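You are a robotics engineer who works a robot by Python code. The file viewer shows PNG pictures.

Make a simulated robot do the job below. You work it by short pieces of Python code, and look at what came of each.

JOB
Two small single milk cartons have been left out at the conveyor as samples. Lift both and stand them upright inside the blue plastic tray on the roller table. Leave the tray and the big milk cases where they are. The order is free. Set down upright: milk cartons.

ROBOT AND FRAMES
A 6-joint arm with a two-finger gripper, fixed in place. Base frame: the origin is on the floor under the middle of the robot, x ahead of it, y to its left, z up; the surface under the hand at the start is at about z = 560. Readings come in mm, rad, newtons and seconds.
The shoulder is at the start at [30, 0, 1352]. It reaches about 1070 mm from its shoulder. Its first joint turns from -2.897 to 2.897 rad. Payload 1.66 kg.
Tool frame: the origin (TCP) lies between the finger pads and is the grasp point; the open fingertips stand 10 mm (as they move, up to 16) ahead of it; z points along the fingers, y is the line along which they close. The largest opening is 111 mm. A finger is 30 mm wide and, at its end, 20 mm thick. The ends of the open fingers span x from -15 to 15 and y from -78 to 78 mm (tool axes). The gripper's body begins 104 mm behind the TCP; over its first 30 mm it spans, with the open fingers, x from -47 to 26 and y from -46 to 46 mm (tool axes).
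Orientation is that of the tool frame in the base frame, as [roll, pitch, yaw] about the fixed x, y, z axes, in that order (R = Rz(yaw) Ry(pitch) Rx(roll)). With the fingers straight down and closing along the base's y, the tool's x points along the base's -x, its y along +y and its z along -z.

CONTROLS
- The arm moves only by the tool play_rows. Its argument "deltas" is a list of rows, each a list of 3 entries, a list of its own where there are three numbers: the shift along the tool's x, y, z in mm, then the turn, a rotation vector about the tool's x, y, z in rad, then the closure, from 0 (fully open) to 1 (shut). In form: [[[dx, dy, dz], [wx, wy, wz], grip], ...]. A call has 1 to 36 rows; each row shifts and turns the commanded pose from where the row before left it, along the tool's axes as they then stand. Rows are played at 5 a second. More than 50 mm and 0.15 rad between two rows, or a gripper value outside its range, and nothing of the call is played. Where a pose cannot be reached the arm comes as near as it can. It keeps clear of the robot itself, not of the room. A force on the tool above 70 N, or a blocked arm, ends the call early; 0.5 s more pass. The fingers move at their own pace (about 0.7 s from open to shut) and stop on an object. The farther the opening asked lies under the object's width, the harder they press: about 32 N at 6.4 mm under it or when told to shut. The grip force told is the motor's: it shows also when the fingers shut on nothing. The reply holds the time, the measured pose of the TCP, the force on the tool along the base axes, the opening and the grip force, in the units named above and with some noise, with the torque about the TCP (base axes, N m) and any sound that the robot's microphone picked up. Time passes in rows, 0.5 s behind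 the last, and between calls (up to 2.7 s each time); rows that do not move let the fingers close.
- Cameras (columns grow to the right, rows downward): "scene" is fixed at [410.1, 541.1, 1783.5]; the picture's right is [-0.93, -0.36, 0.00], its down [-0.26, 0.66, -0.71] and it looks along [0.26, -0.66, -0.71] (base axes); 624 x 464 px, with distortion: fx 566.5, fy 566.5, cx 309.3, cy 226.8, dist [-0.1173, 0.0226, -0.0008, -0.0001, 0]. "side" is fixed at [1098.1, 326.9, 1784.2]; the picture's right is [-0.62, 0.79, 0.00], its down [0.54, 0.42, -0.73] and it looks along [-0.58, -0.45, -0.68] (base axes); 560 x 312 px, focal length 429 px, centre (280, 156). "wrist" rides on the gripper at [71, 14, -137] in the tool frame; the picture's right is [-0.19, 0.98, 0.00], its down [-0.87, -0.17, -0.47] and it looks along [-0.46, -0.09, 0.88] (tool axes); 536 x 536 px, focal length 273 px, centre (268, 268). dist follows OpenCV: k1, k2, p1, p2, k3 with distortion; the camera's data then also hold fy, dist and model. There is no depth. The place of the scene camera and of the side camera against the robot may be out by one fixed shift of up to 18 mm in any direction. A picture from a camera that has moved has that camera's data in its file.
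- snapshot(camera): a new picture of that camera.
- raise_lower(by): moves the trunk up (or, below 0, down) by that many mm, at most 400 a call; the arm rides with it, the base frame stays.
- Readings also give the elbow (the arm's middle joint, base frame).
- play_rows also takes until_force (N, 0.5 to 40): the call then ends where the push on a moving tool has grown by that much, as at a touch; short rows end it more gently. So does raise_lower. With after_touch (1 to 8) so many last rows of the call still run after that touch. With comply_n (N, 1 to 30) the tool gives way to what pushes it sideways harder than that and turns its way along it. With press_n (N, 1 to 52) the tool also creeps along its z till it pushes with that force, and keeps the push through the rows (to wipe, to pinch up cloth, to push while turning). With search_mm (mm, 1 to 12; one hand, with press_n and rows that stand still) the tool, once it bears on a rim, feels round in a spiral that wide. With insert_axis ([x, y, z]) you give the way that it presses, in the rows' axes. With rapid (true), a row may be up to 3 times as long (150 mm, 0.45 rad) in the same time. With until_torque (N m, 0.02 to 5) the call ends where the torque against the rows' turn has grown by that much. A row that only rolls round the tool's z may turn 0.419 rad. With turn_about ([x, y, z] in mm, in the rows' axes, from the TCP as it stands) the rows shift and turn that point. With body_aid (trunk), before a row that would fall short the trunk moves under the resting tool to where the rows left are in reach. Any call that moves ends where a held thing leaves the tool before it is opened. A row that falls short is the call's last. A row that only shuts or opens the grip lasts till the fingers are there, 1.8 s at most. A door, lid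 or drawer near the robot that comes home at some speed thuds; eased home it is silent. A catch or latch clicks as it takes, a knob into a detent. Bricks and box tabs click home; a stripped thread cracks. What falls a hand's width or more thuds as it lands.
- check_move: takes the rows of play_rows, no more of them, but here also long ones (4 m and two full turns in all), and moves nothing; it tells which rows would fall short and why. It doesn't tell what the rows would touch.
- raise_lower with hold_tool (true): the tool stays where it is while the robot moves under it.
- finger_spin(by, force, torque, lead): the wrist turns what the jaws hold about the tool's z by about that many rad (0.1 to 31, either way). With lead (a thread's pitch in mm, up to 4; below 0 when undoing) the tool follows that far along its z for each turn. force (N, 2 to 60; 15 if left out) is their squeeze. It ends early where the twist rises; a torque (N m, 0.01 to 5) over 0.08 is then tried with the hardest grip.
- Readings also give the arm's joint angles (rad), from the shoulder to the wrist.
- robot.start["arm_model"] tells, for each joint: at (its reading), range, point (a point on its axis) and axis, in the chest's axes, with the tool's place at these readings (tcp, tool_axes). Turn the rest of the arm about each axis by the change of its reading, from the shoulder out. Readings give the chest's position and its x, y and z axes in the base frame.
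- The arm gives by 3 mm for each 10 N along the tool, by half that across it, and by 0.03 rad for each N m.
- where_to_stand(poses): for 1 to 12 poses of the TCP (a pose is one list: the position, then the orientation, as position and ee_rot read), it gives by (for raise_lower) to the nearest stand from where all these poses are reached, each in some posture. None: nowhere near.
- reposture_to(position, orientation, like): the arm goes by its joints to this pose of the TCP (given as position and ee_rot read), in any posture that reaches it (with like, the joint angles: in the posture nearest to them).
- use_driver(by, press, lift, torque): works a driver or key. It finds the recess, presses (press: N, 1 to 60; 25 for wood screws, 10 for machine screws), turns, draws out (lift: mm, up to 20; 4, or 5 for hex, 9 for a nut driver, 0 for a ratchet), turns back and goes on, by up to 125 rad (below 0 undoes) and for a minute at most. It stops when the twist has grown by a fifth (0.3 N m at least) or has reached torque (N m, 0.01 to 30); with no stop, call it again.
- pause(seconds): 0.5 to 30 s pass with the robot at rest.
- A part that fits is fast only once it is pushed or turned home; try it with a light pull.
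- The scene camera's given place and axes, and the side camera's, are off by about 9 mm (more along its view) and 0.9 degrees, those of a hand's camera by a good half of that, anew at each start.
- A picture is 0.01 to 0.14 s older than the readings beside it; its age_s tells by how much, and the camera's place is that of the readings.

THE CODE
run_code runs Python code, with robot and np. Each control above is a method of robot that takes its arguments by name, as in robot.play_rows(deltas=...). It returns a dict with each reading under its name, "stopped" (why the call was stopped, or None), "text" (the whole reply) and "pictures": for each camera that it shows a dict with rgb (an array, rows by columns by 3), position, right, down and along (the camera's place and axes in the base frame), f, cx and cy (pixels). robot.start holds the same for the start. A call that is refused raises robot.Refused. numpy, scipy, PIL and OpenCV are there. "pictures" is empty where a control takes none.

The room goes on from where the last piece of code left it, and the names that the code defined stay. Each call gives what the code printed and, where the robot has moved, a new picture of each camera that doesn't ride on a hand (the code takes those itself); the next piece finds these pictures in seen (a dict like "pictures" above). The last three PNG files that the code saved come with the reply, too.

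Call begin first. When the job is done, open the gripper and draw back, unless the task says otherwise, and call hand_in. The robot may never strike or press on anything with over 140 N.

Request:
begin()

```text
The code runs in /workdir/runs/start0.
clock: 0.0
position: [334.3, 136.5, 1365.0]
ee_rot: [3.14, -0.001, 3.14]
force: [0.5, 0.2, -0.2]
torque: [0.0, 0.01, 0.01]
gripper_width: 110.8
grip_force: 0.1
joint angles: [-0.421, -0.262, 0.0, 1.862, 0.0, 1.571, 0.421]
elbow: [-59.7, -38.4, 1715.4]
trunk travel left (down, up): [-350.0, 240.0]
chest position: [-0.6, 0.1, 1352.2]
chest axes: [[1.0, -0.0002, 0.0], [0.0002, 1.0, 0.0], [0.0, 0.0, 1.0]]
at 0 s; pictures: scene, side
```

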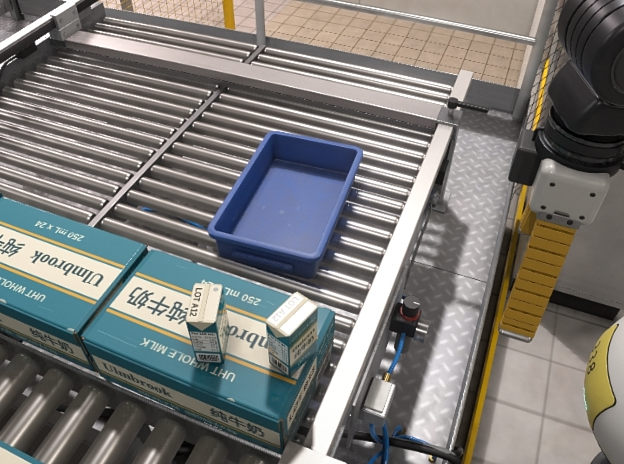

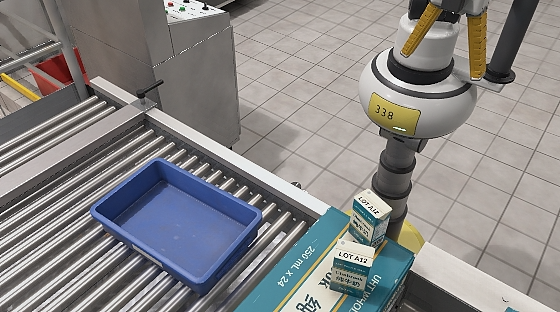

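```python
import numpy as np, cv2
from PIL import Image
s=robot.start
for k,v in s.items():
    if k!='pictures': print(k,v)
for k,p in s['pictures'].items():
    print(k,{a:b for a,b in p.items() if a!='rgb'})
w=robot.snapshot(camera='wrist')
print(w['text'])
p=w['pictures']['wrist']
print({a:b for a,b in p.items() if a!='rgb'})
Image.fromarray(p['rgb']).resize((1072,1072),Image.LANCZOS).save('w.png')
for k in ['scene','side']:
    im=Image.fromarray(s['pictures'][k]['rgb']); im.resize((im.width*2,im.height*2),Image.LANCZOS).save(k+'.png')
```

```text
stopped None
text clock: 0.0
position: [334.3, 136.5, 1365.0]
ee_rot: [3.14, -0.001, 3.14]
force: [0.5, 0.2, -0.2]
torque: [0.0, 0.01, 0.01]
gripper_width: 110.8
grip_force: 0.1
joint angles: [-0.421, -0.262, 0.0, 1.862, 0.0, 1.571, 0.421]
elbow: [-59.7, -38.4, 1715.4]
trunk travel left (down, up): [-350.0, 240.0]
chest position: [-0.6, 0.1, 1352.2]
chest axes: [[1.0, -0.0002, 0.0], [0.0002, 1.0, 0.0], [0.0, 0.0, 1.0]]
clock 0.0
position [334.3, 136.5, 1365.0]
ee_rot [3.14, -0.001, 3.14]
force [0.5, 0.2, -0.2]
torque [0.0, 0.01, 0.01]
gripper_width 110.8
grip_force 0.1
joint angles [-0.421, -0.262, 0.0, 1.862, 0.0, 1.571, 0.421]
elbow [-59.7, -38.4, 1715.4]
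trunk travel left (down, up) [-350.0, 240.0]
chest position [-0.6, 0.1, 1352.2]
chest axes [[1.0, -0.0002, 0.0], [0.0002, 1.0, 0.0], [0.0, 0.0, 1.0]]
arm_model {'at': [-0.42028, -0.26162, 0.0, 1.86262, 0.0, 1.5708, 0.42062], 'range': [[-2.86234, 2.86234], [-0.90757, 1.46608], [0.0, 0.0], [0.48869, 2.9147], [-2.86234, 2.86234], [-2.00713, 2.00713], [-3.00197, 3.00197]], 'point': [[30.0, 0.0, -167.5], [30.0, 0.0, 0.0], [3.5, -11.9, 108.5], [-58.4, -39.5, 361.7], [243.8, 95.6, 262.2], [335.1, 136.4, 262.2], [335.1, 136.4, 197.2]], 'axis': [[0.0, 0.0, -1.0], [0.0, 0.0, 0.0], [0.0, 0.0, 0.0], [0.0, 0.0, 0.0], [0.913, 0.4081, 0.0], [-0.4081, 0.9129, 0.0], [0.0001, 0.0, -1.0]], 'slides': [False, False, False, False, False, False, False], 'tcp': [335.1, 136.4, 12.4], 'tool_axes': [[-1.0, 0.0002, -0.0001], [0.0002, 1.0, 0.0], [0.0001, 0.0, -1.0]]}
scene {'position': array([ 410.1,  541.1, 1783.5]), 'right': array([-0.9311, -0.3647,  0.    ]), 'down': array([-0.2573,  0.6569, -0.7087]), 'along': array([ 0.2585, -0.6599, -0.7055]), 'f': 566.5, 'cx': 309.3, 'cy': 226.8, 'fy': 566.5, 'dist': array([-1.173e-01,  2.260e-02, -8.000e-04, -1.000e-04,  0.000e+00]), 'model': 'radial', 'age_s': 0.048}
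wrist {'position': array([ 264.5,  149.9, 1502. ]), 'right': array([ 1.902e-01,  9.817e-01, -4.000e-04]), 'down': array([ 0.8657, -0.1675,  0.4717]), 'along': array([ 0.4629, -0.0901, -0.8818]), 'f': 272.6, 'cx': 268.0, 'cy': 268.0, 'age_s': 0.048}
side {'position': array([1098.1,  326.9, 1784.2]), 'right': array([-0.6162,  0.7876,  0.    ]), 'down': array([ 0.5379,  0.4208, -0.7305]), 'along': array([-0.5754, -0.4501, -0.6829]), 'f': 428.6, 'cx': 280.0, 'cy': 156.0, 'age_s': 0.028}
taken
{'position': array([ 264.5,  149.9, 1502. ]), 'right': array([ 1.902e-01,  9.817e-01, -4.000e-04]), 'down': array([ 0.8657, -0.1675,  0.4717]), 'along': array([ 0.4629, -0.0901, -0.8818]), 'f': 272.6, 'cx': 268.0, 'cy': 268.0, 'age_s': 0.048}
at 0 s; pictures: w.png, scene.png, side.png
```

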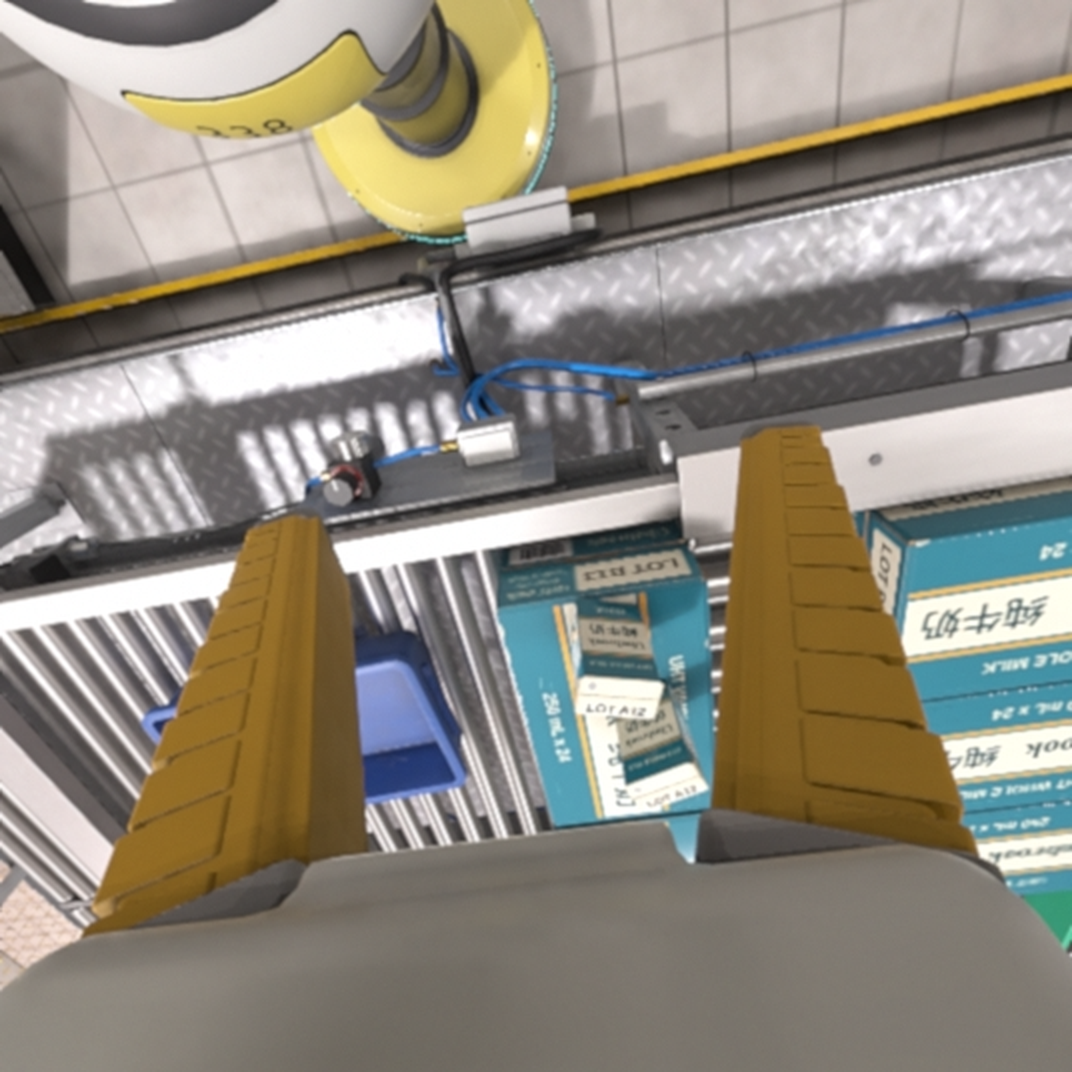

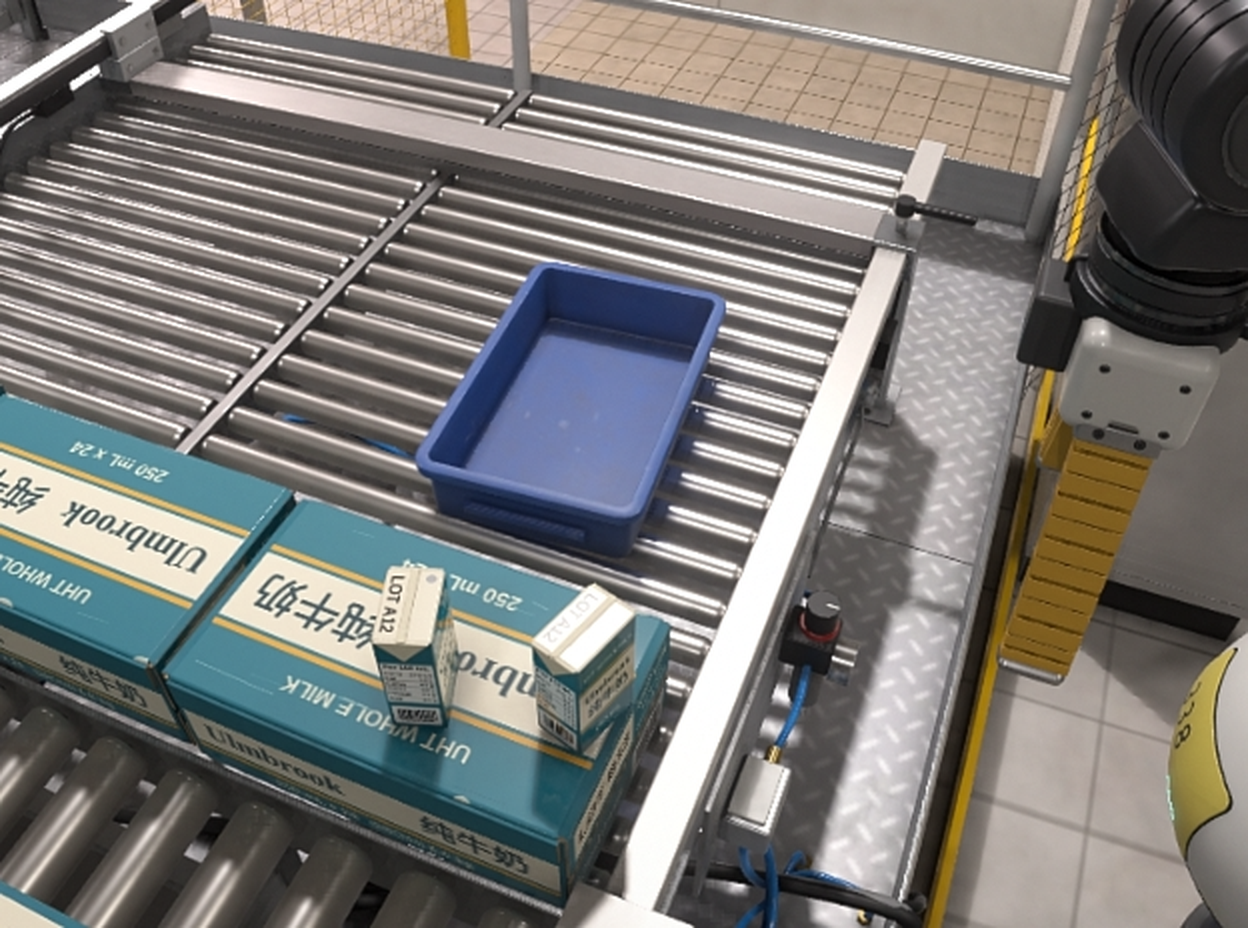

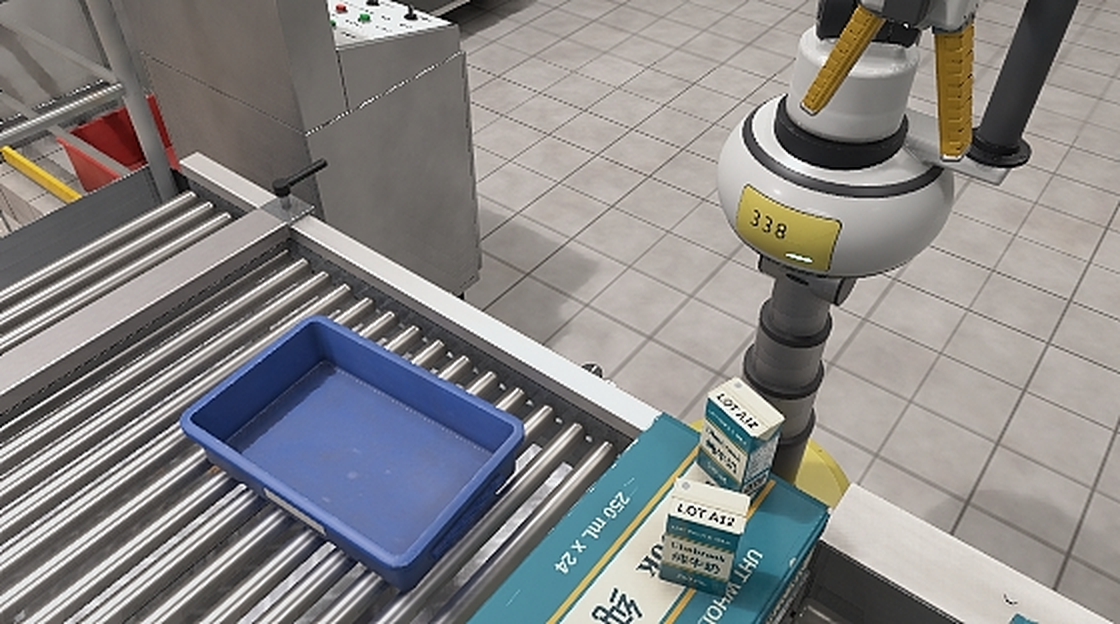

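```python
from scipy.spatial.transform import Rotation as Rot
def ray(p,u,v):
    x=(u-p['cx'])/p['f']; y=(v-p['cy'])/p.get('fy',p['f'])
    if 'dist' in p and p['dist'] is not None:
        K=np.array([[p['f'],0,p['cx']],[0,p.get('fy',p['f']),p['cy']],[0,0,1]])
        x,y=cv2.undistortPoints(np.array([[[u,v]]],float),K,np.array(p['dist'],float))[0,0]
    d=np.array(p['along'])+x*np.array(p['right'])+y*np.array(p['down'])
    return np.array(p['position'],float),d/np.linalg.norm(d)
def proj(p,P):
    P=np.atleast_2d(np.array(P,float))-p['position']
    c=np.stack([P@p['right'],P@p['down'],P@p['along']],1)
    K=np.array([[p['f'],0,p['cx']],[0,p.get('fy',p['f']),p['cy']],[0,0,1]])
    d=np.array(p['dist'],float) if 'dist' in p else np.zeros(5)
    return cv2.projectPoints(c,np.zeros(3),np.zeros(3),K,d)[0][:,0]
def tri(obs):
    A=np.zeros((3,3));b=np.zeros(3);rs=[]
    for p,u,v in obs:
        o,d=ray(p,u,v);M=np.eye(3)-np.outer(d,d);A+=M;b+=M@o;rs.append((o,M))
    X=np.linalg.solve(A,b)
    return X.round(1),[round(float(np.linalg.norm(M@(X-o))),1) for o,M in rs]
def onz(p,u,v,z):
    o,d=ray(p,u,v);return (o+d*(z-o[2])/d[2]).round(1)
def crop(p,x0,y0,x1,y1,k,name,step=10):
    im=p['rgb'][y0:y1,x0:x1]
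    im=cv2.resize(im,None,fx=k,fy=k,interpolation=cv2.INTER_CUBIC).copy()
    for x in range((x0//step+1)*step,x1,step):
        X=int((x-x0+.5)*k); cv2.line(im,(X,0),(X,8),(255,0,0),1); cv2.putText(im,str(x),(X-12,20),0,0.38,(255,0,0),1)
    for y in range((y0//step+1)*step,y1,step):
        Y=int((y-y0+.5)*k); cv2.line(im,(0,Y),(8,Y),(255,0,0),1); cv2.putText(im,str(y),(10,Y+4),0,0.38,(255,0,0),1)
    Image.fromarray(im).save(name)
SC0=s['pictures']['scene'];SD0=s['pictures']['side'];W0=p
crop(SC0,170,270,340,390,7,'a.png')
crop(SD0,310,175,420,305,8,'b.png')
crop(W0,260,280,380,420,7,'c.png')
```

```text
at 0 s; pictures: a.png, b.png, c.png
```

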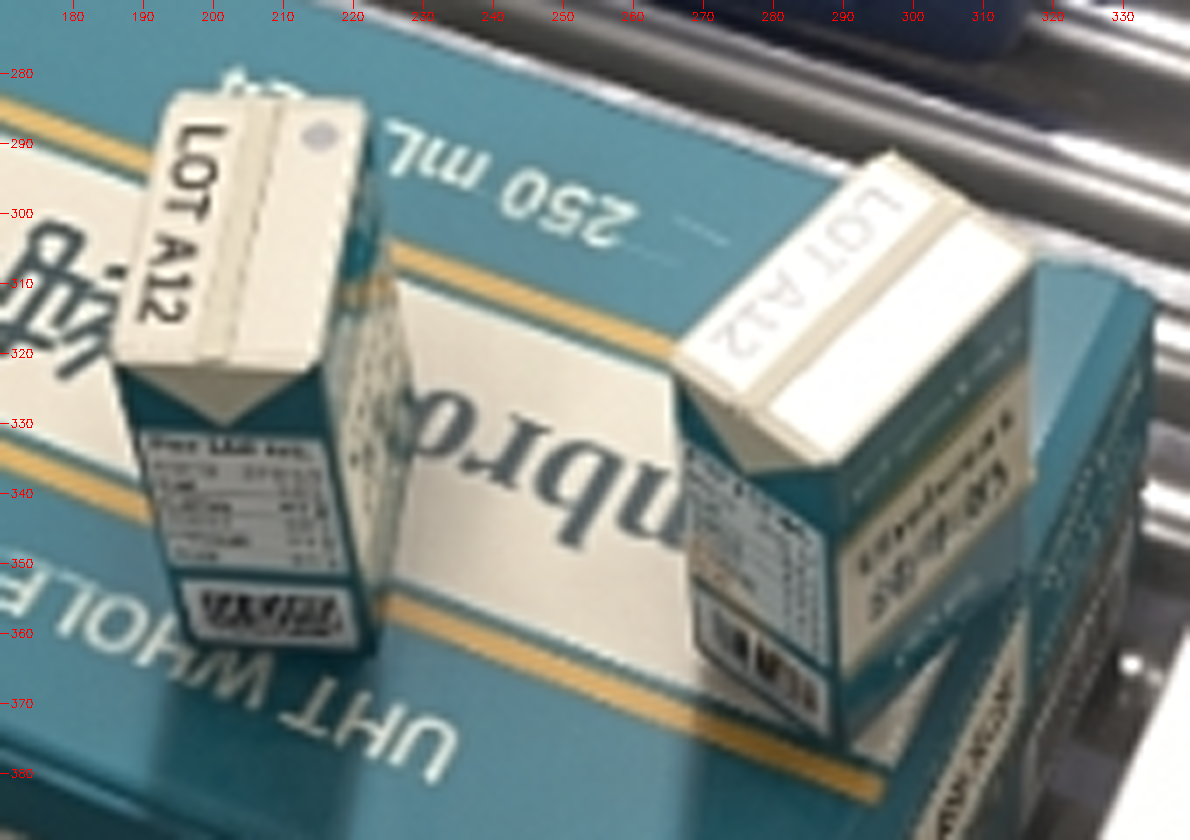

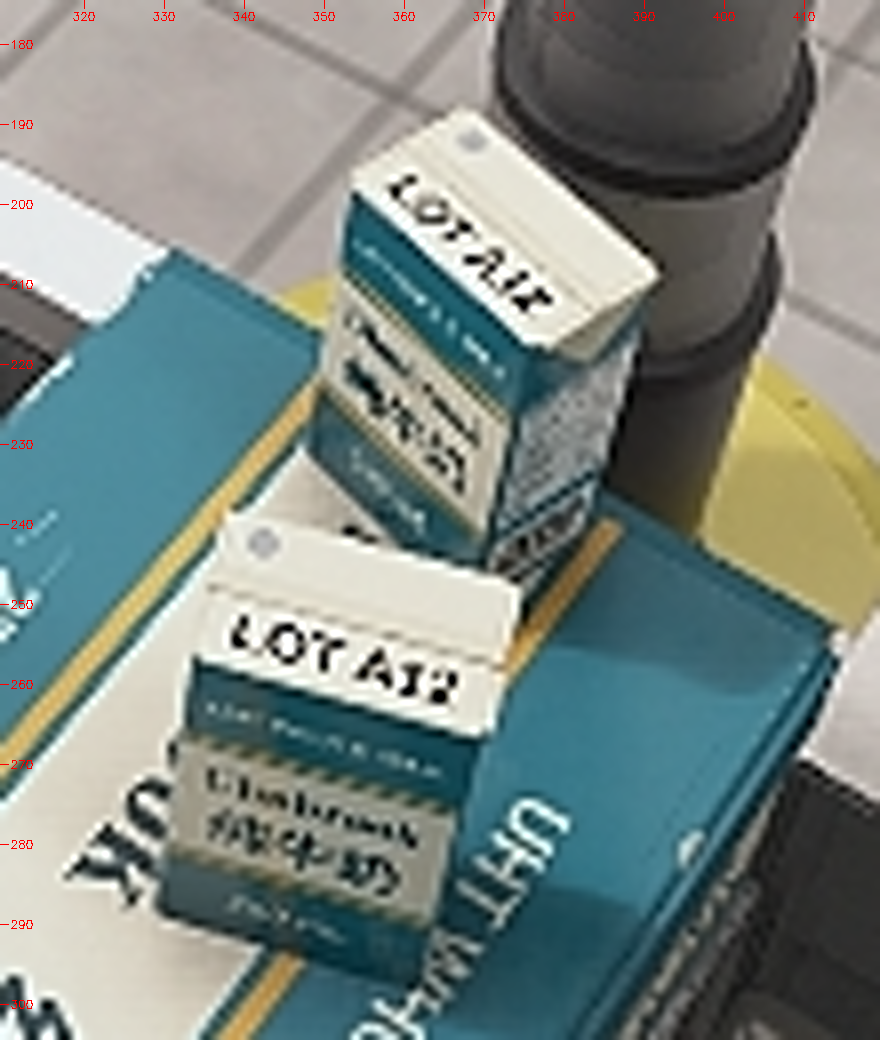

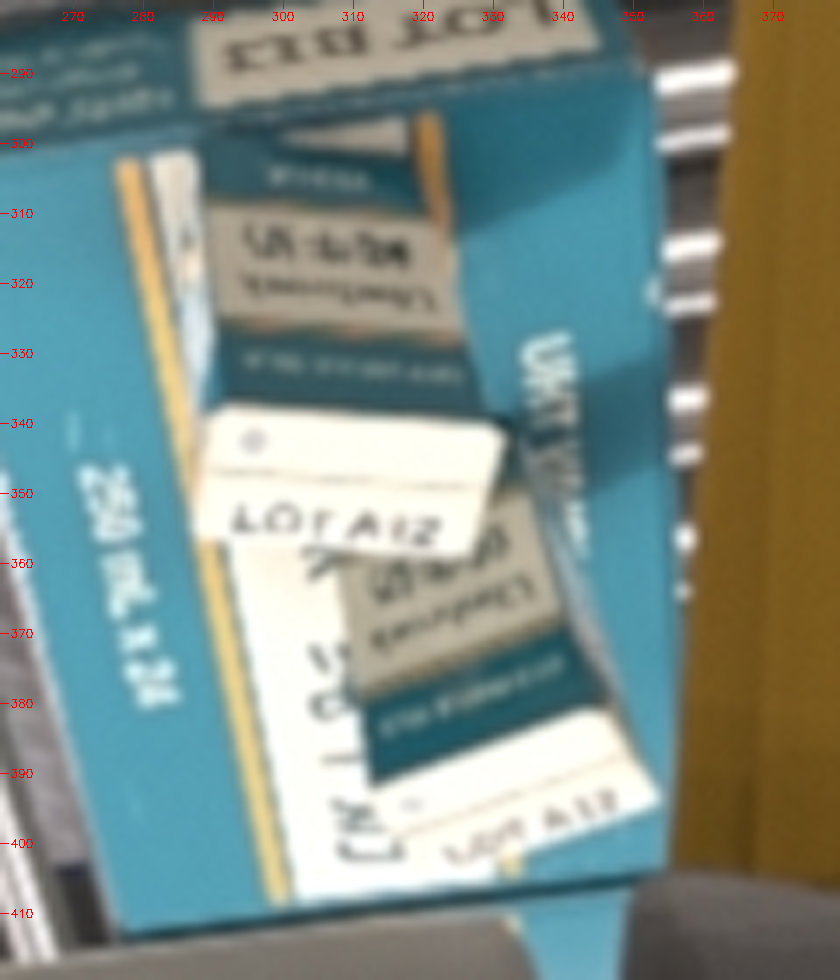

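```python
A=dict(L=[(297,291.3),(353.3,197),(287,356)],dot=[(317,305.5),(367,188),(290,338)],far=[(288.5,336),(392,208.5),(332,341)],two=[(265.5,321),(377.5,218),(327,359)])
B=dict(L=[(194,282.5),(333.5,257),None],dot=[(221.5,284),(338,238.5),(312,392)],far=[(215,322.5),(374.5,247.5),(346,380.5)],two=[(185.5,321),(371,266.5),(354,394)])
for n,C in (('A',A),('B',B)):
    for k,v in C.items():
        obs=[(c,*q) for c,q in zip((SC0,SD0,W0),v) if q]
        print(n,k,tri(obs),tri(obs[:2]))
print('A bottom',tri([(SC0,289,377),(W0,322,304)]))
print('B bottom 2',tri([(SC0,196,362),(SD0,362,297.5)]))
crop(SC0,195,120,375,290,6,'a.png')
crop(SD0,80,145,275,305,6,'b.png')
```

```text
A L (array([ 597. ,  110.4, 1186.7]), [5.9, 2.4, 7.7]) (array([ 598.9,  107.2, 1188.8]), [2.1, 2.1])
A dot (array([ 562.4,  120.6, 1186. ]), [5.3, 3.5, 8.4]) (array([ 565.3,  117.8, 1189.4]), [0.3, 0.3])
A far (array([ 578.4,  181.6, 1188.3]), [6.5, 4.0, 9.8]) (array([ 581.4,  177.2, 1190.1]), [1.5, 1.5])
A two (array([ 614.6,  171.2, 1188.7]), [6.2, 3.5, 9.1]) (array([ 617.3,  167.4, 1190.9]), [1.5, 1.5])
B L (array([ 732.9,  148.9, 1192.9]), [3.4, 3.4]) (array([ 732.9,  148.9, 1192.9]), [3.4, 3.4])
B dot (array([ 694.3,  138.5, 1186.9]), [8.2, 2.3, 10.0]) (array([ 697.4,  135.7, 1191.9]), [2.4, 2.4])
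B far (array([ 672.7,  197.7, 1188.3]), [7.0, 3.7, 10.1]) (array([ 675.9,  193.7, 1191.6]), [1.4, 1.4])
B two (array([ 708.8,  210.2, 1189. ]), [7.0, 2.9, 9.3]) (array([ 711.8,  206.8, 1192.6]), [1.8, 1.8])
A bottom (array([ 575. ,  186.6, 1098.5]), [7.4, 7.4])
B bottom 2 (array([ 712.7,  206.2, 1094.4]), [1.0, 1.0])
at 0 s; pictures: a.png, b.png
```

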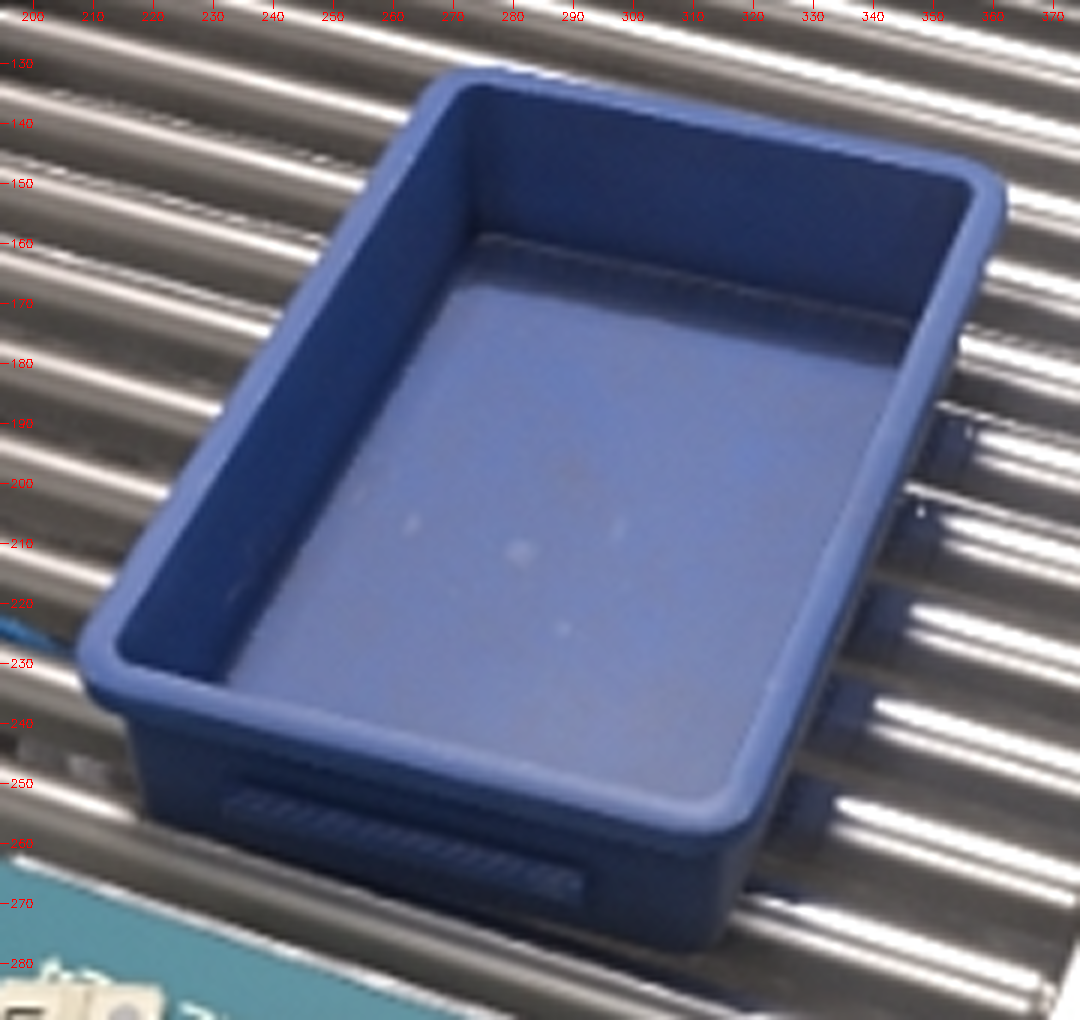

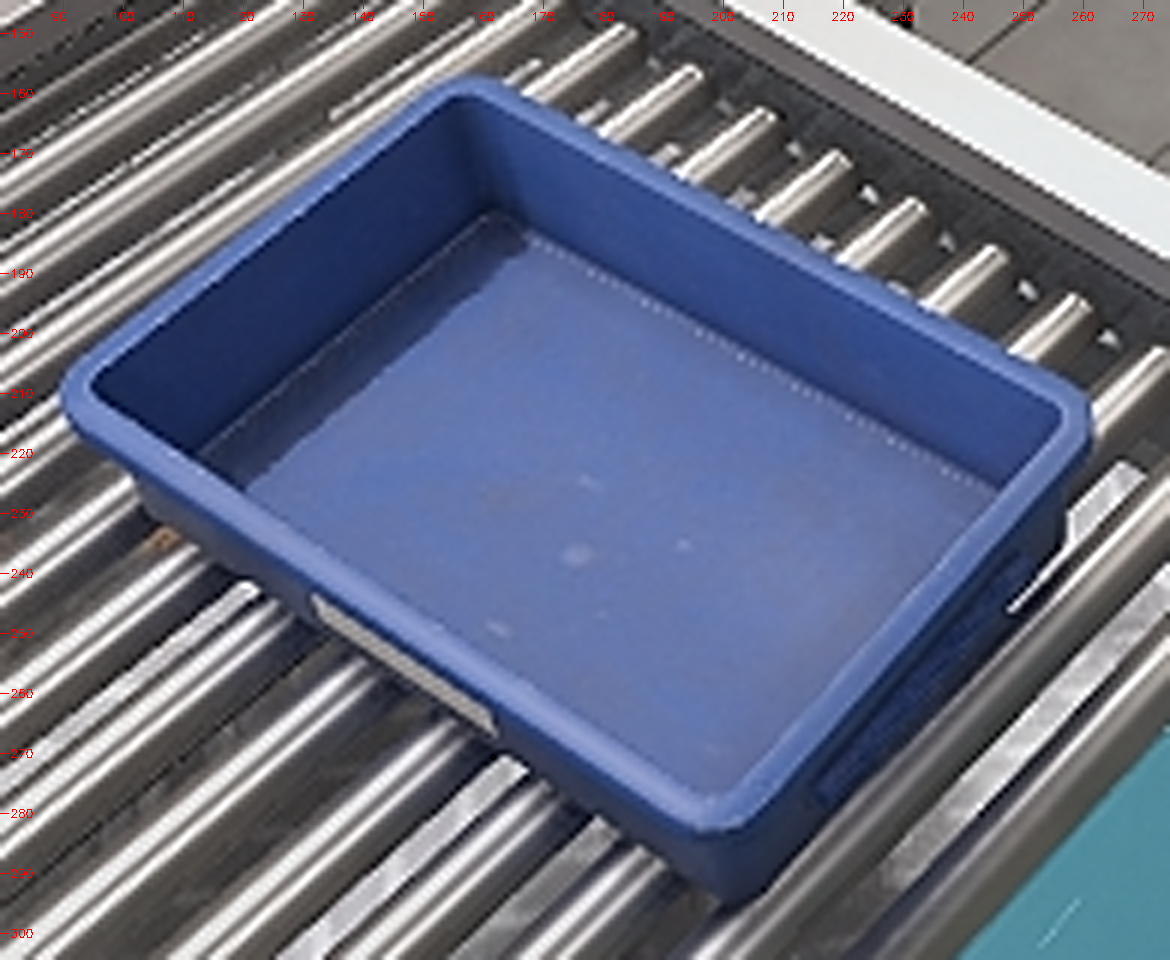

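```python
T=dict(far_out=[(273,133.5),(94.5,209)],far_in=[(356,150),(157,160.5)],near_in=[(316,252.5),(256,212)],near_out=[(214,228),(198,277)],
 spot=[(281,211.5),(175.5,237)],s2=[(263,207),(162.5,249)],s3=[(288.5,224.3),(193.5,235.3)],s4=[(298,208),(177.5,225)],fl=[(348,173),(162,180)])
for k,v in T.items(): print(k,tri([(SC0,*v[0]),(SD0,*v[1])]))
print(robot.where_to_stand(poses=[[588,146,1160,np.pi,0,np.pi],[702,174,1160,np.pi,0,np.pi],[680,-250,950,np.pi,0,np.pi]])['text'])
```

```text
far_out (array([ 863.5, -388.9, 1042.5]), [5.2, 5.2])
far_in (array([ 673.3, -400.5, 1042.3]), [4.2, 4.2])
near_in (array([ 647.5,  -94.7, 1041.1]), [2.1, 2.1])
near_out (array([ 842.8,  -77. , 1046.2]), [3.5, 3.5])
spot (array([ 777.6, -231.6,  974.8]), [3.2, 3.2])
s2 (array([ 818. , -229.7,  975.2]), [3.5, 3.5])
s3 (array([ 748.5, -202.6,  974.5]), [3.3, 3.3])
s4 (array([ 749.8, -256.4,  972.1]), [3.6, 3.6])
fl (array([ 683.2, -384.8,  988.6]), [3.4, 3.4])
by: 0.0
at 0 s; pictures: scene, side
```

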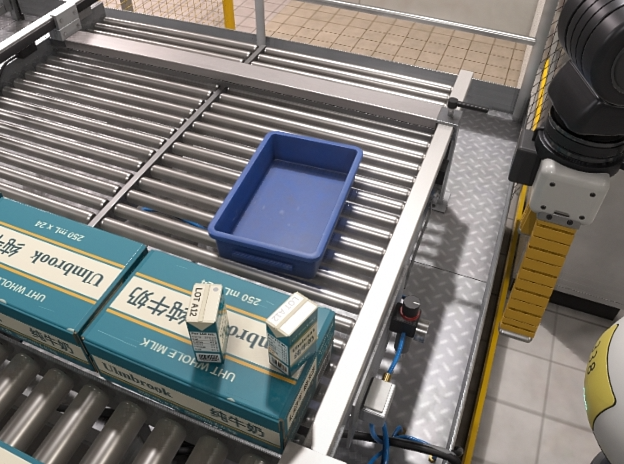

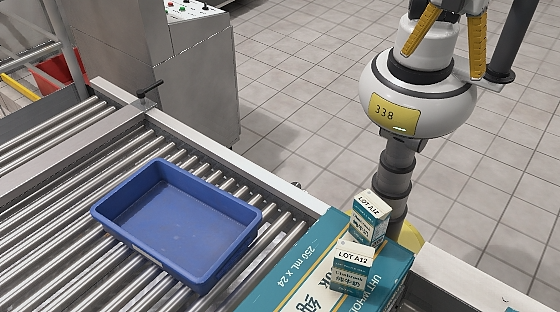

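```python
last=dict(s)
GRIP=0.0
def Rof(r): return Rot.from_euler('xyz',r).as_matrix()
def Rdown(deg): # deg: turn about base z from the start orientation
    return Rot.from_euler('z',deg,degrees=True).as_matrix()@np.diag([-1.,1,-1])
def mkrows(P0,R0,P1,R1,g,step=30,astep=0.12):
    P0=np.array(P0,float);P1=np.array(P1,float)
    rv=Rot.from_matrix(R0.T@R1).as_rotvec()
    n=int(max(1,np.ceil(np.linalg.norm(P1-P0)/step),np.ceil(np.linalg.norm(rv)/astep)))
    rows=[];R=R0.copy()
    for i in range(n):
        rows.append([(R.T@(P1-P0)/n).tolist(),(rv/n).tolist(),float(g)])
        R=R@Rot.from_rotvec(rv/n).as_matrix()
    return rows
def show(r):
    print('t',r.get('clock'),'pos',r['position'],'rot',r['ee_rot'],'F',r['force'],'T',r['torque'],'w',r['gripper_width'],'gf',r['grip_force'],'stopped',r['stopped'])
    for l in r['text'].split('\n'):
        if not l.startswith(('clock','position','ee_rot','force','torque','gripper_w','grip_f','elbow','trunk','chest')): print('   ',l)
def play(rows,**kw):
    global last
    r=robot.play_rows(deltas=rows,**kw);last=r;show(r);return r
def goto(P,R=None,g=None,step=30,astep=0.12,check=False,**kw):
    global GRIP
    if g is not None and not check: GRIP=g
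    R0=Rof(last['ee_rot'])
    rows=mkrows(last['position'],R0,P,R0 if R is None else R,GRIP,step,astep)
    if check:
        print(robot.check_move(deltas=rows)['text']);return
    assert len(rows)<=36,len(rows)
    return play(rows,**kw)
def wrist(name=None,k=2):
    p=robot.snapshot(camera='wrist')['pictures']['wrist']
    if name: Image.fromarray(p['rgb']).resize((536*k,536*k),Image.LANCZOS).save(name)
    return p
goto([600,150,1320],Rdown(0),check=True)
goto([600,150,1320],Rdown(0))
W1=wrist('w.png')
```

```text
every row is in reach
t 2.3 pos [600.6, 149.9, 1322.0] rot [3.14, -0.006, -3.141] F [0.0, -0.3, -0.7] T [0.0, -0.01, 0.0] w 110.8 gf 0.1 stopped None
    joint angles: [-0.258, 0.461, 0.0, 1.918, 0.0, 1.576, 0.258]
    joints allow a turn about the tool's z of: [2.618, -3.142]
at 2 s; pictures: scene, side, w.png
```

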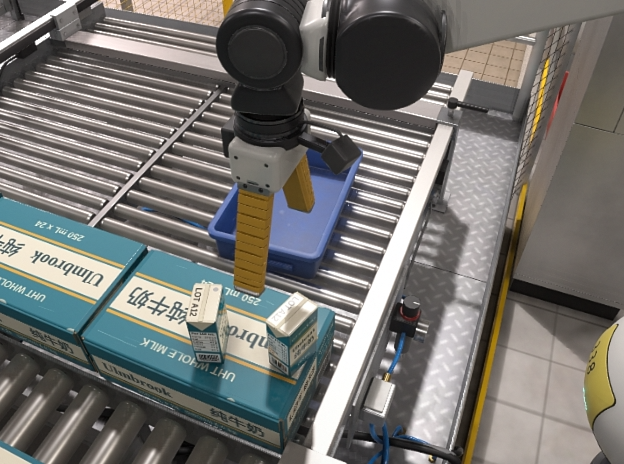

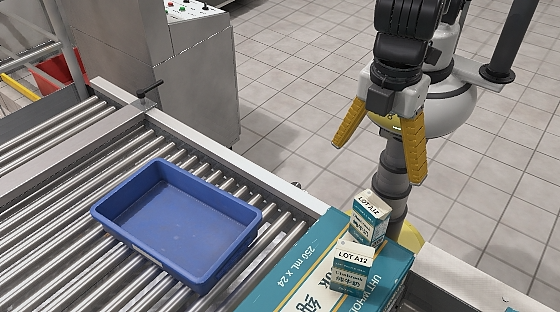

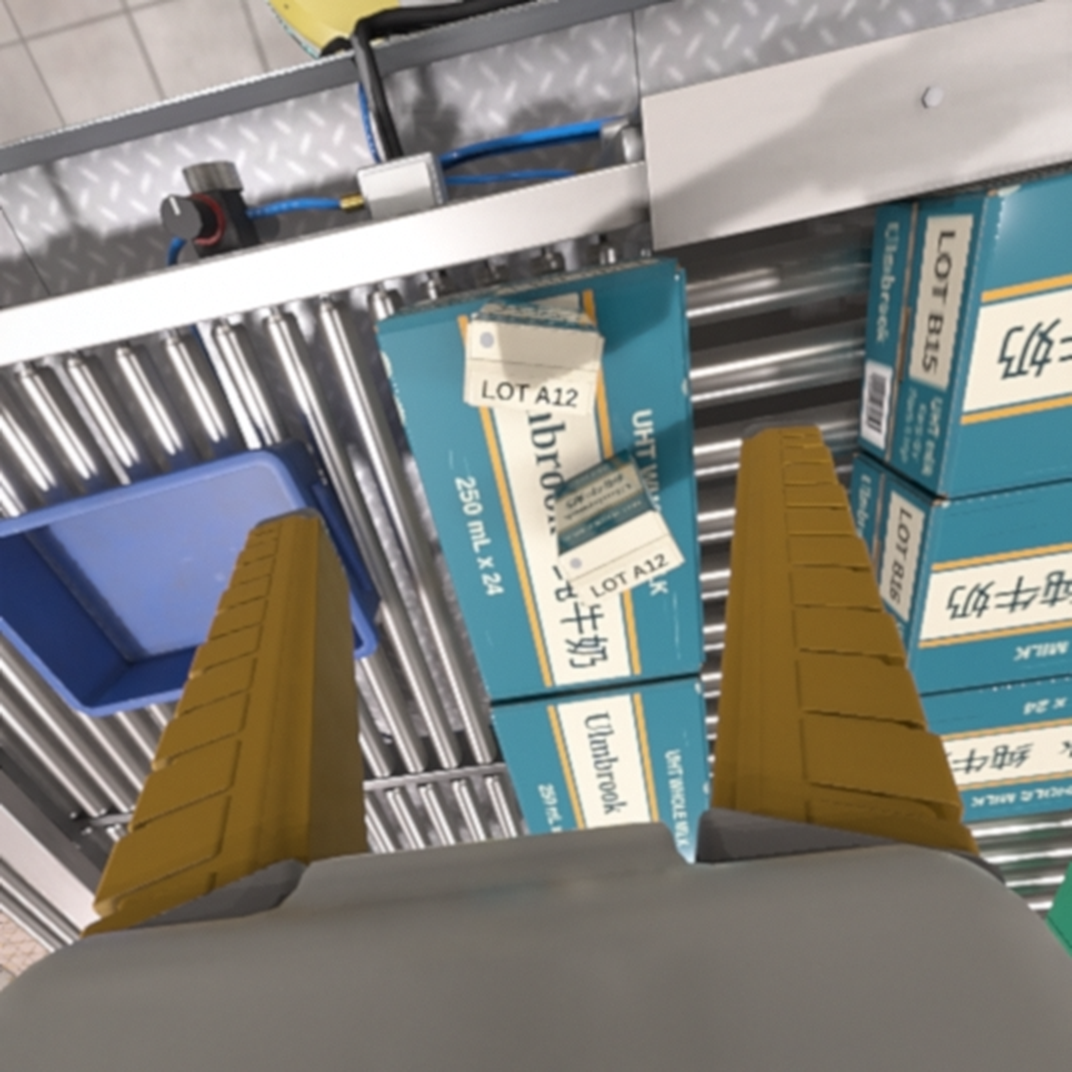

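```python
goto([640,150,1280],Rdown(75))
W2=wrist('w2.png')
goto([640,150,1280],Rdown(-15))
goto([640,150,1280],Rdown(-105))
W3=wrist('w3.png')
```

```text
t 4.9 pos [640.5, 149.8, 1278.9] rot [-3.134, 0.0, -1.827] F [-0.5, 0.1, -0.4] T [-0.02, -0.01, 0.01] w 110.8 gf 0.1 stopped None
    joint angles: [-0.243, 0.592, 0.0, 1.969, -0.003, 1.566, -1.072]
    joints allow a turn about the tool's z of: [4.014, -1.92]
t 8.1 pos [639.4, 149.1, 1280.2] rot [-3.137, 0.0, 2.877] F [0.6, -0.4, 0.9] T [-0.01, 0.0, -0.03] w 110.8 gf 0.0 stopped None
    joint angles: [-0.243, 0.593, 0.0, 1.967, -0.003, 1.574, 0.508]
    joints allow a turn about the tool's z of: [2.443, -3.491]
t 11.3 pos [641.5, 150.6, 1280.6] rot [-3.141, -0.004, 1.301] F [-0.5, -0.1, 0.5] T [0.02, 0.02, 0.01] w 110.8 gf 0.3 stopped None
    joint angles: [-0.241, 0.595, 0.0, 1.963, 0.003, 1.569, 2.08]
    joints allow a turn about the tool's z of: [0.873, -5.061]
at 11 s; pictures: scene, side, w2.png, w3.png
```

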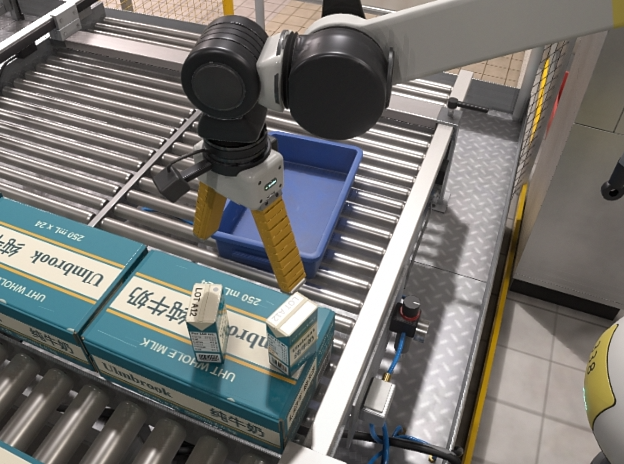

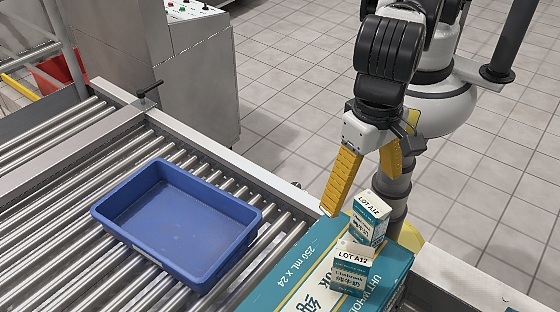

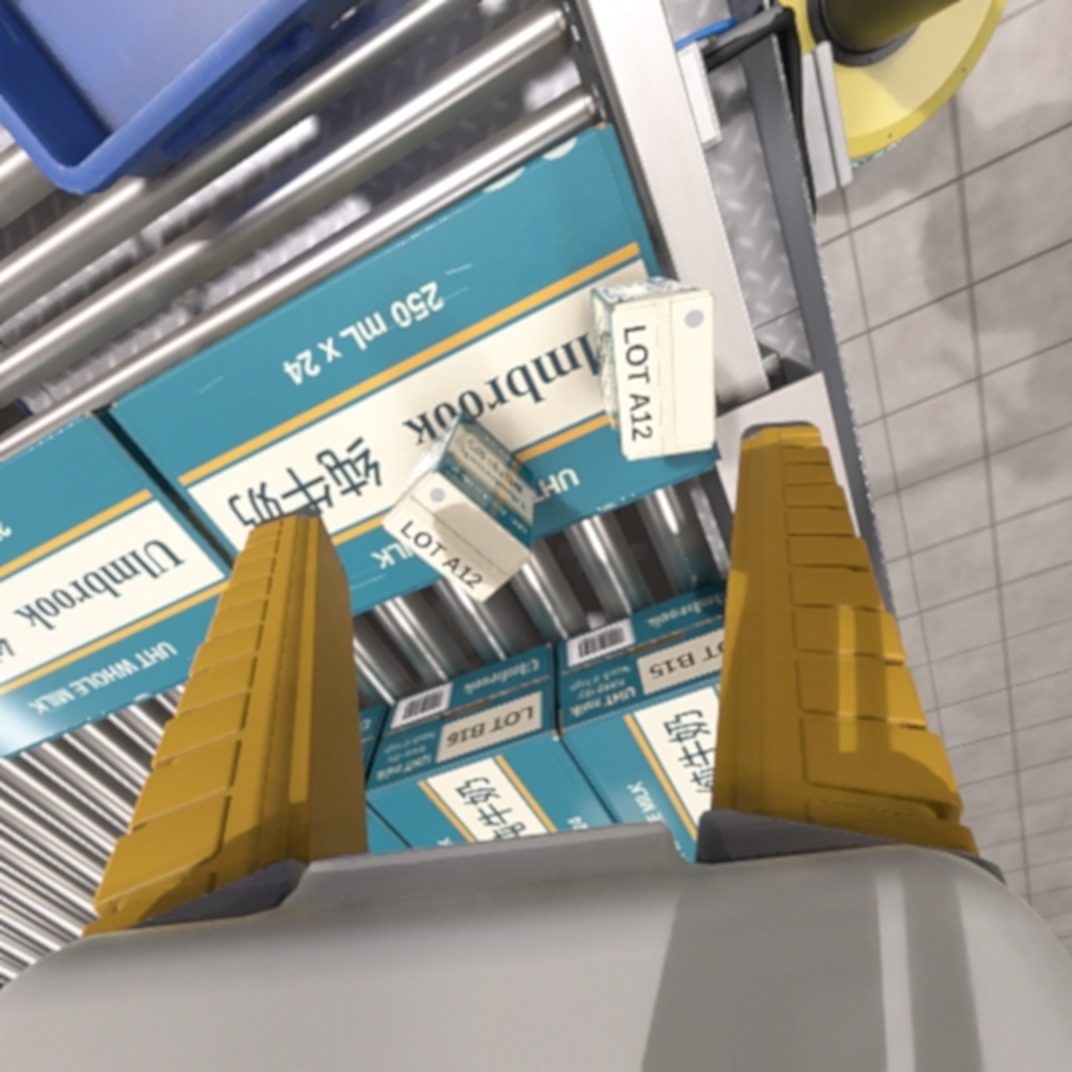

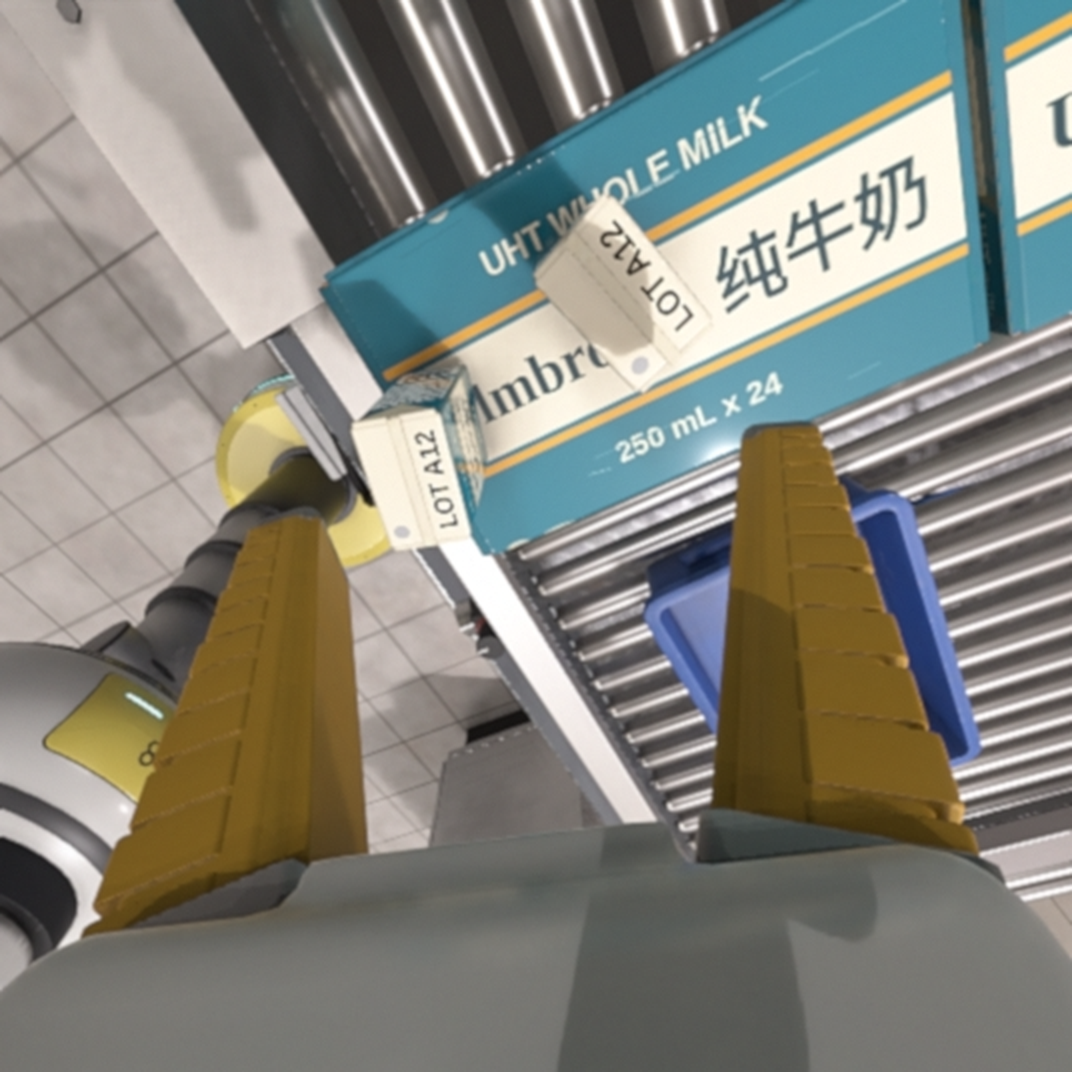

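```python
from scipy.optimize import least_squares
h=lambda u,v:(u/2-.25,v/2-.25)
OBS=[]
def add(cam,typ,d,half=True):
    for k,q in d.items(): OBS.append((cam,typ,k,h(*q) if half else q))
add(W1,'w',dict(As=(487,340),AL=(464,403),Adot=(470,321),Afar=(603,334),Atwo=(593,416),Bs=(576,564),Bdot=(558,556),Bfar=(657,510),Btwo=(684,561),c1=(378,323),c3=(492,702)))
add(W2,'w',dict(As=(694,318),AL=(609,304),Adot=(713,291),Afar=(714,449),Atwo=(626,461),Bs=(437,495),BL=(384,521),Bdot=(435,471),Bfar=(531,553),Btwo=(484,602),c1=(611,124),c3=(110,406),tno=(68,166)))
add(W3,'w',dict(As=(402,532),Afar=(353,423),Atwo=(437,409),AL=(472,537),Adot=(393,551),Bs=(640,365),Bfar=(534,275),Btwo=(609,194),BL=(713,323),Bdot=(643,393),c1=(487,554),c3=(988,340),tno=(891,507),tni=(661,608),tfo=(968,753)))
for n,C in (('A',A),('B',B)):
    for k,v in C.items():
        for c,t,q in zip((SC0,SD0,W0),('sc','sd','w'),v):
            if q: OBS.append((c,t,n+k,q))
add(SC0,'sc',dict(Bs=(215,288.7),c1=(334.5,311),c3=(150,250),tno=(214,228),tni=(316,252.5),tfo=(273,133.5),tfi=(356,150),spot=(281,211.5),s3=(288.5,224.3),Bb=(196,362)),False)
add(SD0,'sd',dict(As=(368.5,192),Bs=(342.3,242.3),c1=(331.5,205.5),tno=(198,277),tni=(256,212),tfo=(94.5,209),tfi=(157,160.5),spot=(175.5,237),s3=(193.5,235.3),Bb=(362,297.5)),False)
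add(W0,'w',dict(As=(295.7,342.5),Bs=(318.5,394.5)),False)
def corr(p,x):
    q=dict(p);M=np.stack([p['right'],p['down'],p['along']],1)
    M2=M@Rot.from_rotvec(x[3:6]).as_matrix()
    q['position']=p['position']+M@x[:3];q['right'],q['down'],q['along']=M2.T
    return q
def ba():
    global CX,PT
    names=sorted({o[2] for o in OBS})
    X0=np.array([tri([(o[0],*o[3]) for o in OBS if o[2]==n])[0] for n in names])
    ti={'w':0,'sc':1,'sd':2}
    def res(x):
        c=x[:18].reshape(3,6);P=x[18:].reshape(-1,3);r=[]
        for cam,t,n,q in OBS: r+=list(proj(corr(cam,c[ti[t]]),P[names.index(n)])[0]-q)
        sg=np.array([[3]*3+[.006]*3,[10]*3+[.01]*3,[10]*3+[.01]*3])
        return np.r_[np.array(r)/0.8,(c/sg).ravel()]
    o=least_squares(res,np.r_[np.zeros(18),X0.ravel()],loss='soft_l1',x_scale='jac')
    CX={t:o.x[:18].reshape(3,6)[i] for t,i in ti.items()};PT=dict(zip(names,o.x[18:].reshape(-1,3)))
    print('rms',np.sqrt(np.mean(o.fun**2)),np.abs(o.fun).max())
    for t in CX: print(t,CX[t].round(4))
    for n in names: print(n,PT[n].round(1))
np.set_printoptions(suppress=True)
ba()
for n in 'AB':
    c=[PT[n+k] for k in ('L','dot','far','two')]
    lg=(c[2]+c[3]-c[0]-c[1])/2; sh=(c[0]+c[3]-c[1]-c[2])/2
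    print(n,np.mean(c,0).round(1),np.linalg.norm(lg),np.degrees(np.arctan2(lg[1],lg[0])),np.linalg.norm(sh),np.degrees(np.arctan2(sh[1],sh[0])))
```

```text
rms 0.7956059902827409 4.4341988635809315
w [ 2.4346  0.5967  0.5831 -0.0057 -0.0032  0.0001]
sc [ 2.7929  7.8655 -3.2049 -0.0059 -0.0038 -0.0112]
sd [ 7.0978 -4.4936 -8.1473 -0.0059  0.0037 -0.0022]
AL [ 593.   117.7 1187.1]
Adot [ 556.6  129.5 1189.1]
Afar [ 574.6  189.3 1189. ]
As [ 565.9  135.7 1189.9]
Atwo [ 610.7  178.8 1189.5]
BL [ 725.2  159.1 1186.7]
Bb [ 705.3  217.6 1088.9]
Bdot [ 689.7  146.8 1187.6]
Bfar [ 669.5  205.3 1187.5]
Bs [ 693.7  157.3 1189.7]
Btwo [ 704.3  217.7 1188.9]
c1 [ 556.    56.1 1082.2]
c3 [ 891.6   51.5 1077.3]
s3 [ 744.5 -192.5  968. ]
spot [ 773.9 -221.5  967.9]
tfi [ 670.9 -388.2 1039.1]
tfo [ 861.5 -377.6 1037.9]
tni [ 644.1  -83.7 1035.7]
tno [ 838.8  -66.8 1037.6]
A [ 583.7  153.8 1188.7] 63.01588635302119 73.5599461083301 37.93348771195049 -17.140173825581268
B [ 697.2  182.2 1187.7] 62.085271494740496 109.32999369346092 37.265340161575395 19.391329685296153
at 11 s; pictures: none, as the robot has not moved
```

```python
RA=Rdown(-106.7)
goto([583.7,153.8,1235],RA,g=0.64)
play([[[0,0,0],[0,0,0],GRIP]]*2)
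W4=wrist('w.png')
q=corr(W4,CX['w'])
for k in ('As','AL','Adot','Afar','Atwo'): print(k,proj(q,PT[k])*2+.5)
print('tcp',proj(q,last['position'])*2+.5)
p=robot.snapshot(camera='scene')['pictures']['scene']; crop(p,190,150,380,400,4,'a.png',20)
```

```text
t 12.4 pos [583.8, 152.2, 1235.0] rot [3.139, 0.007, 1.282] F [-0.4, -0.6, 0.4] T [-0.02, 0.02, 0.0] w 40.9 gf 2.3 stopped None
    joint angles: [-0.272, 0.522, 0.0, 2.164, -0.007, 1.571, 2.131]
    joints allow a turn about the tool's z of: [0.873, -5.061]
t 13.0 pos [583.3, 152.0, 1235.3] rot [3.139, 0.007, 1.282] F [-0.4, 0.6, -0.6] T [0.0, -0.03, 0.03] w 40.9 gf 1.4 stopped None
    mean force: [0.39, -0.2, -0.17]
    joint angles: [-0.271, 0.522, 0.0, 2.162, -0.007, 1.573, 2.131]
    joints allow a turn about the tool's z of: [0.873, -5.061]
As [[507.7515404  526.73690862]]
AL [[593.14043109 531.35740626]]
Adot [[494.28280416 548.36463641]]
Afar [[451.86634885 387.07262632]]
Atwo [[564.55090642 364.24355936]]
tcp [[526.74142496 531.39133675]]
at 13 s; pictures: scene, side, w.png, a.png
```

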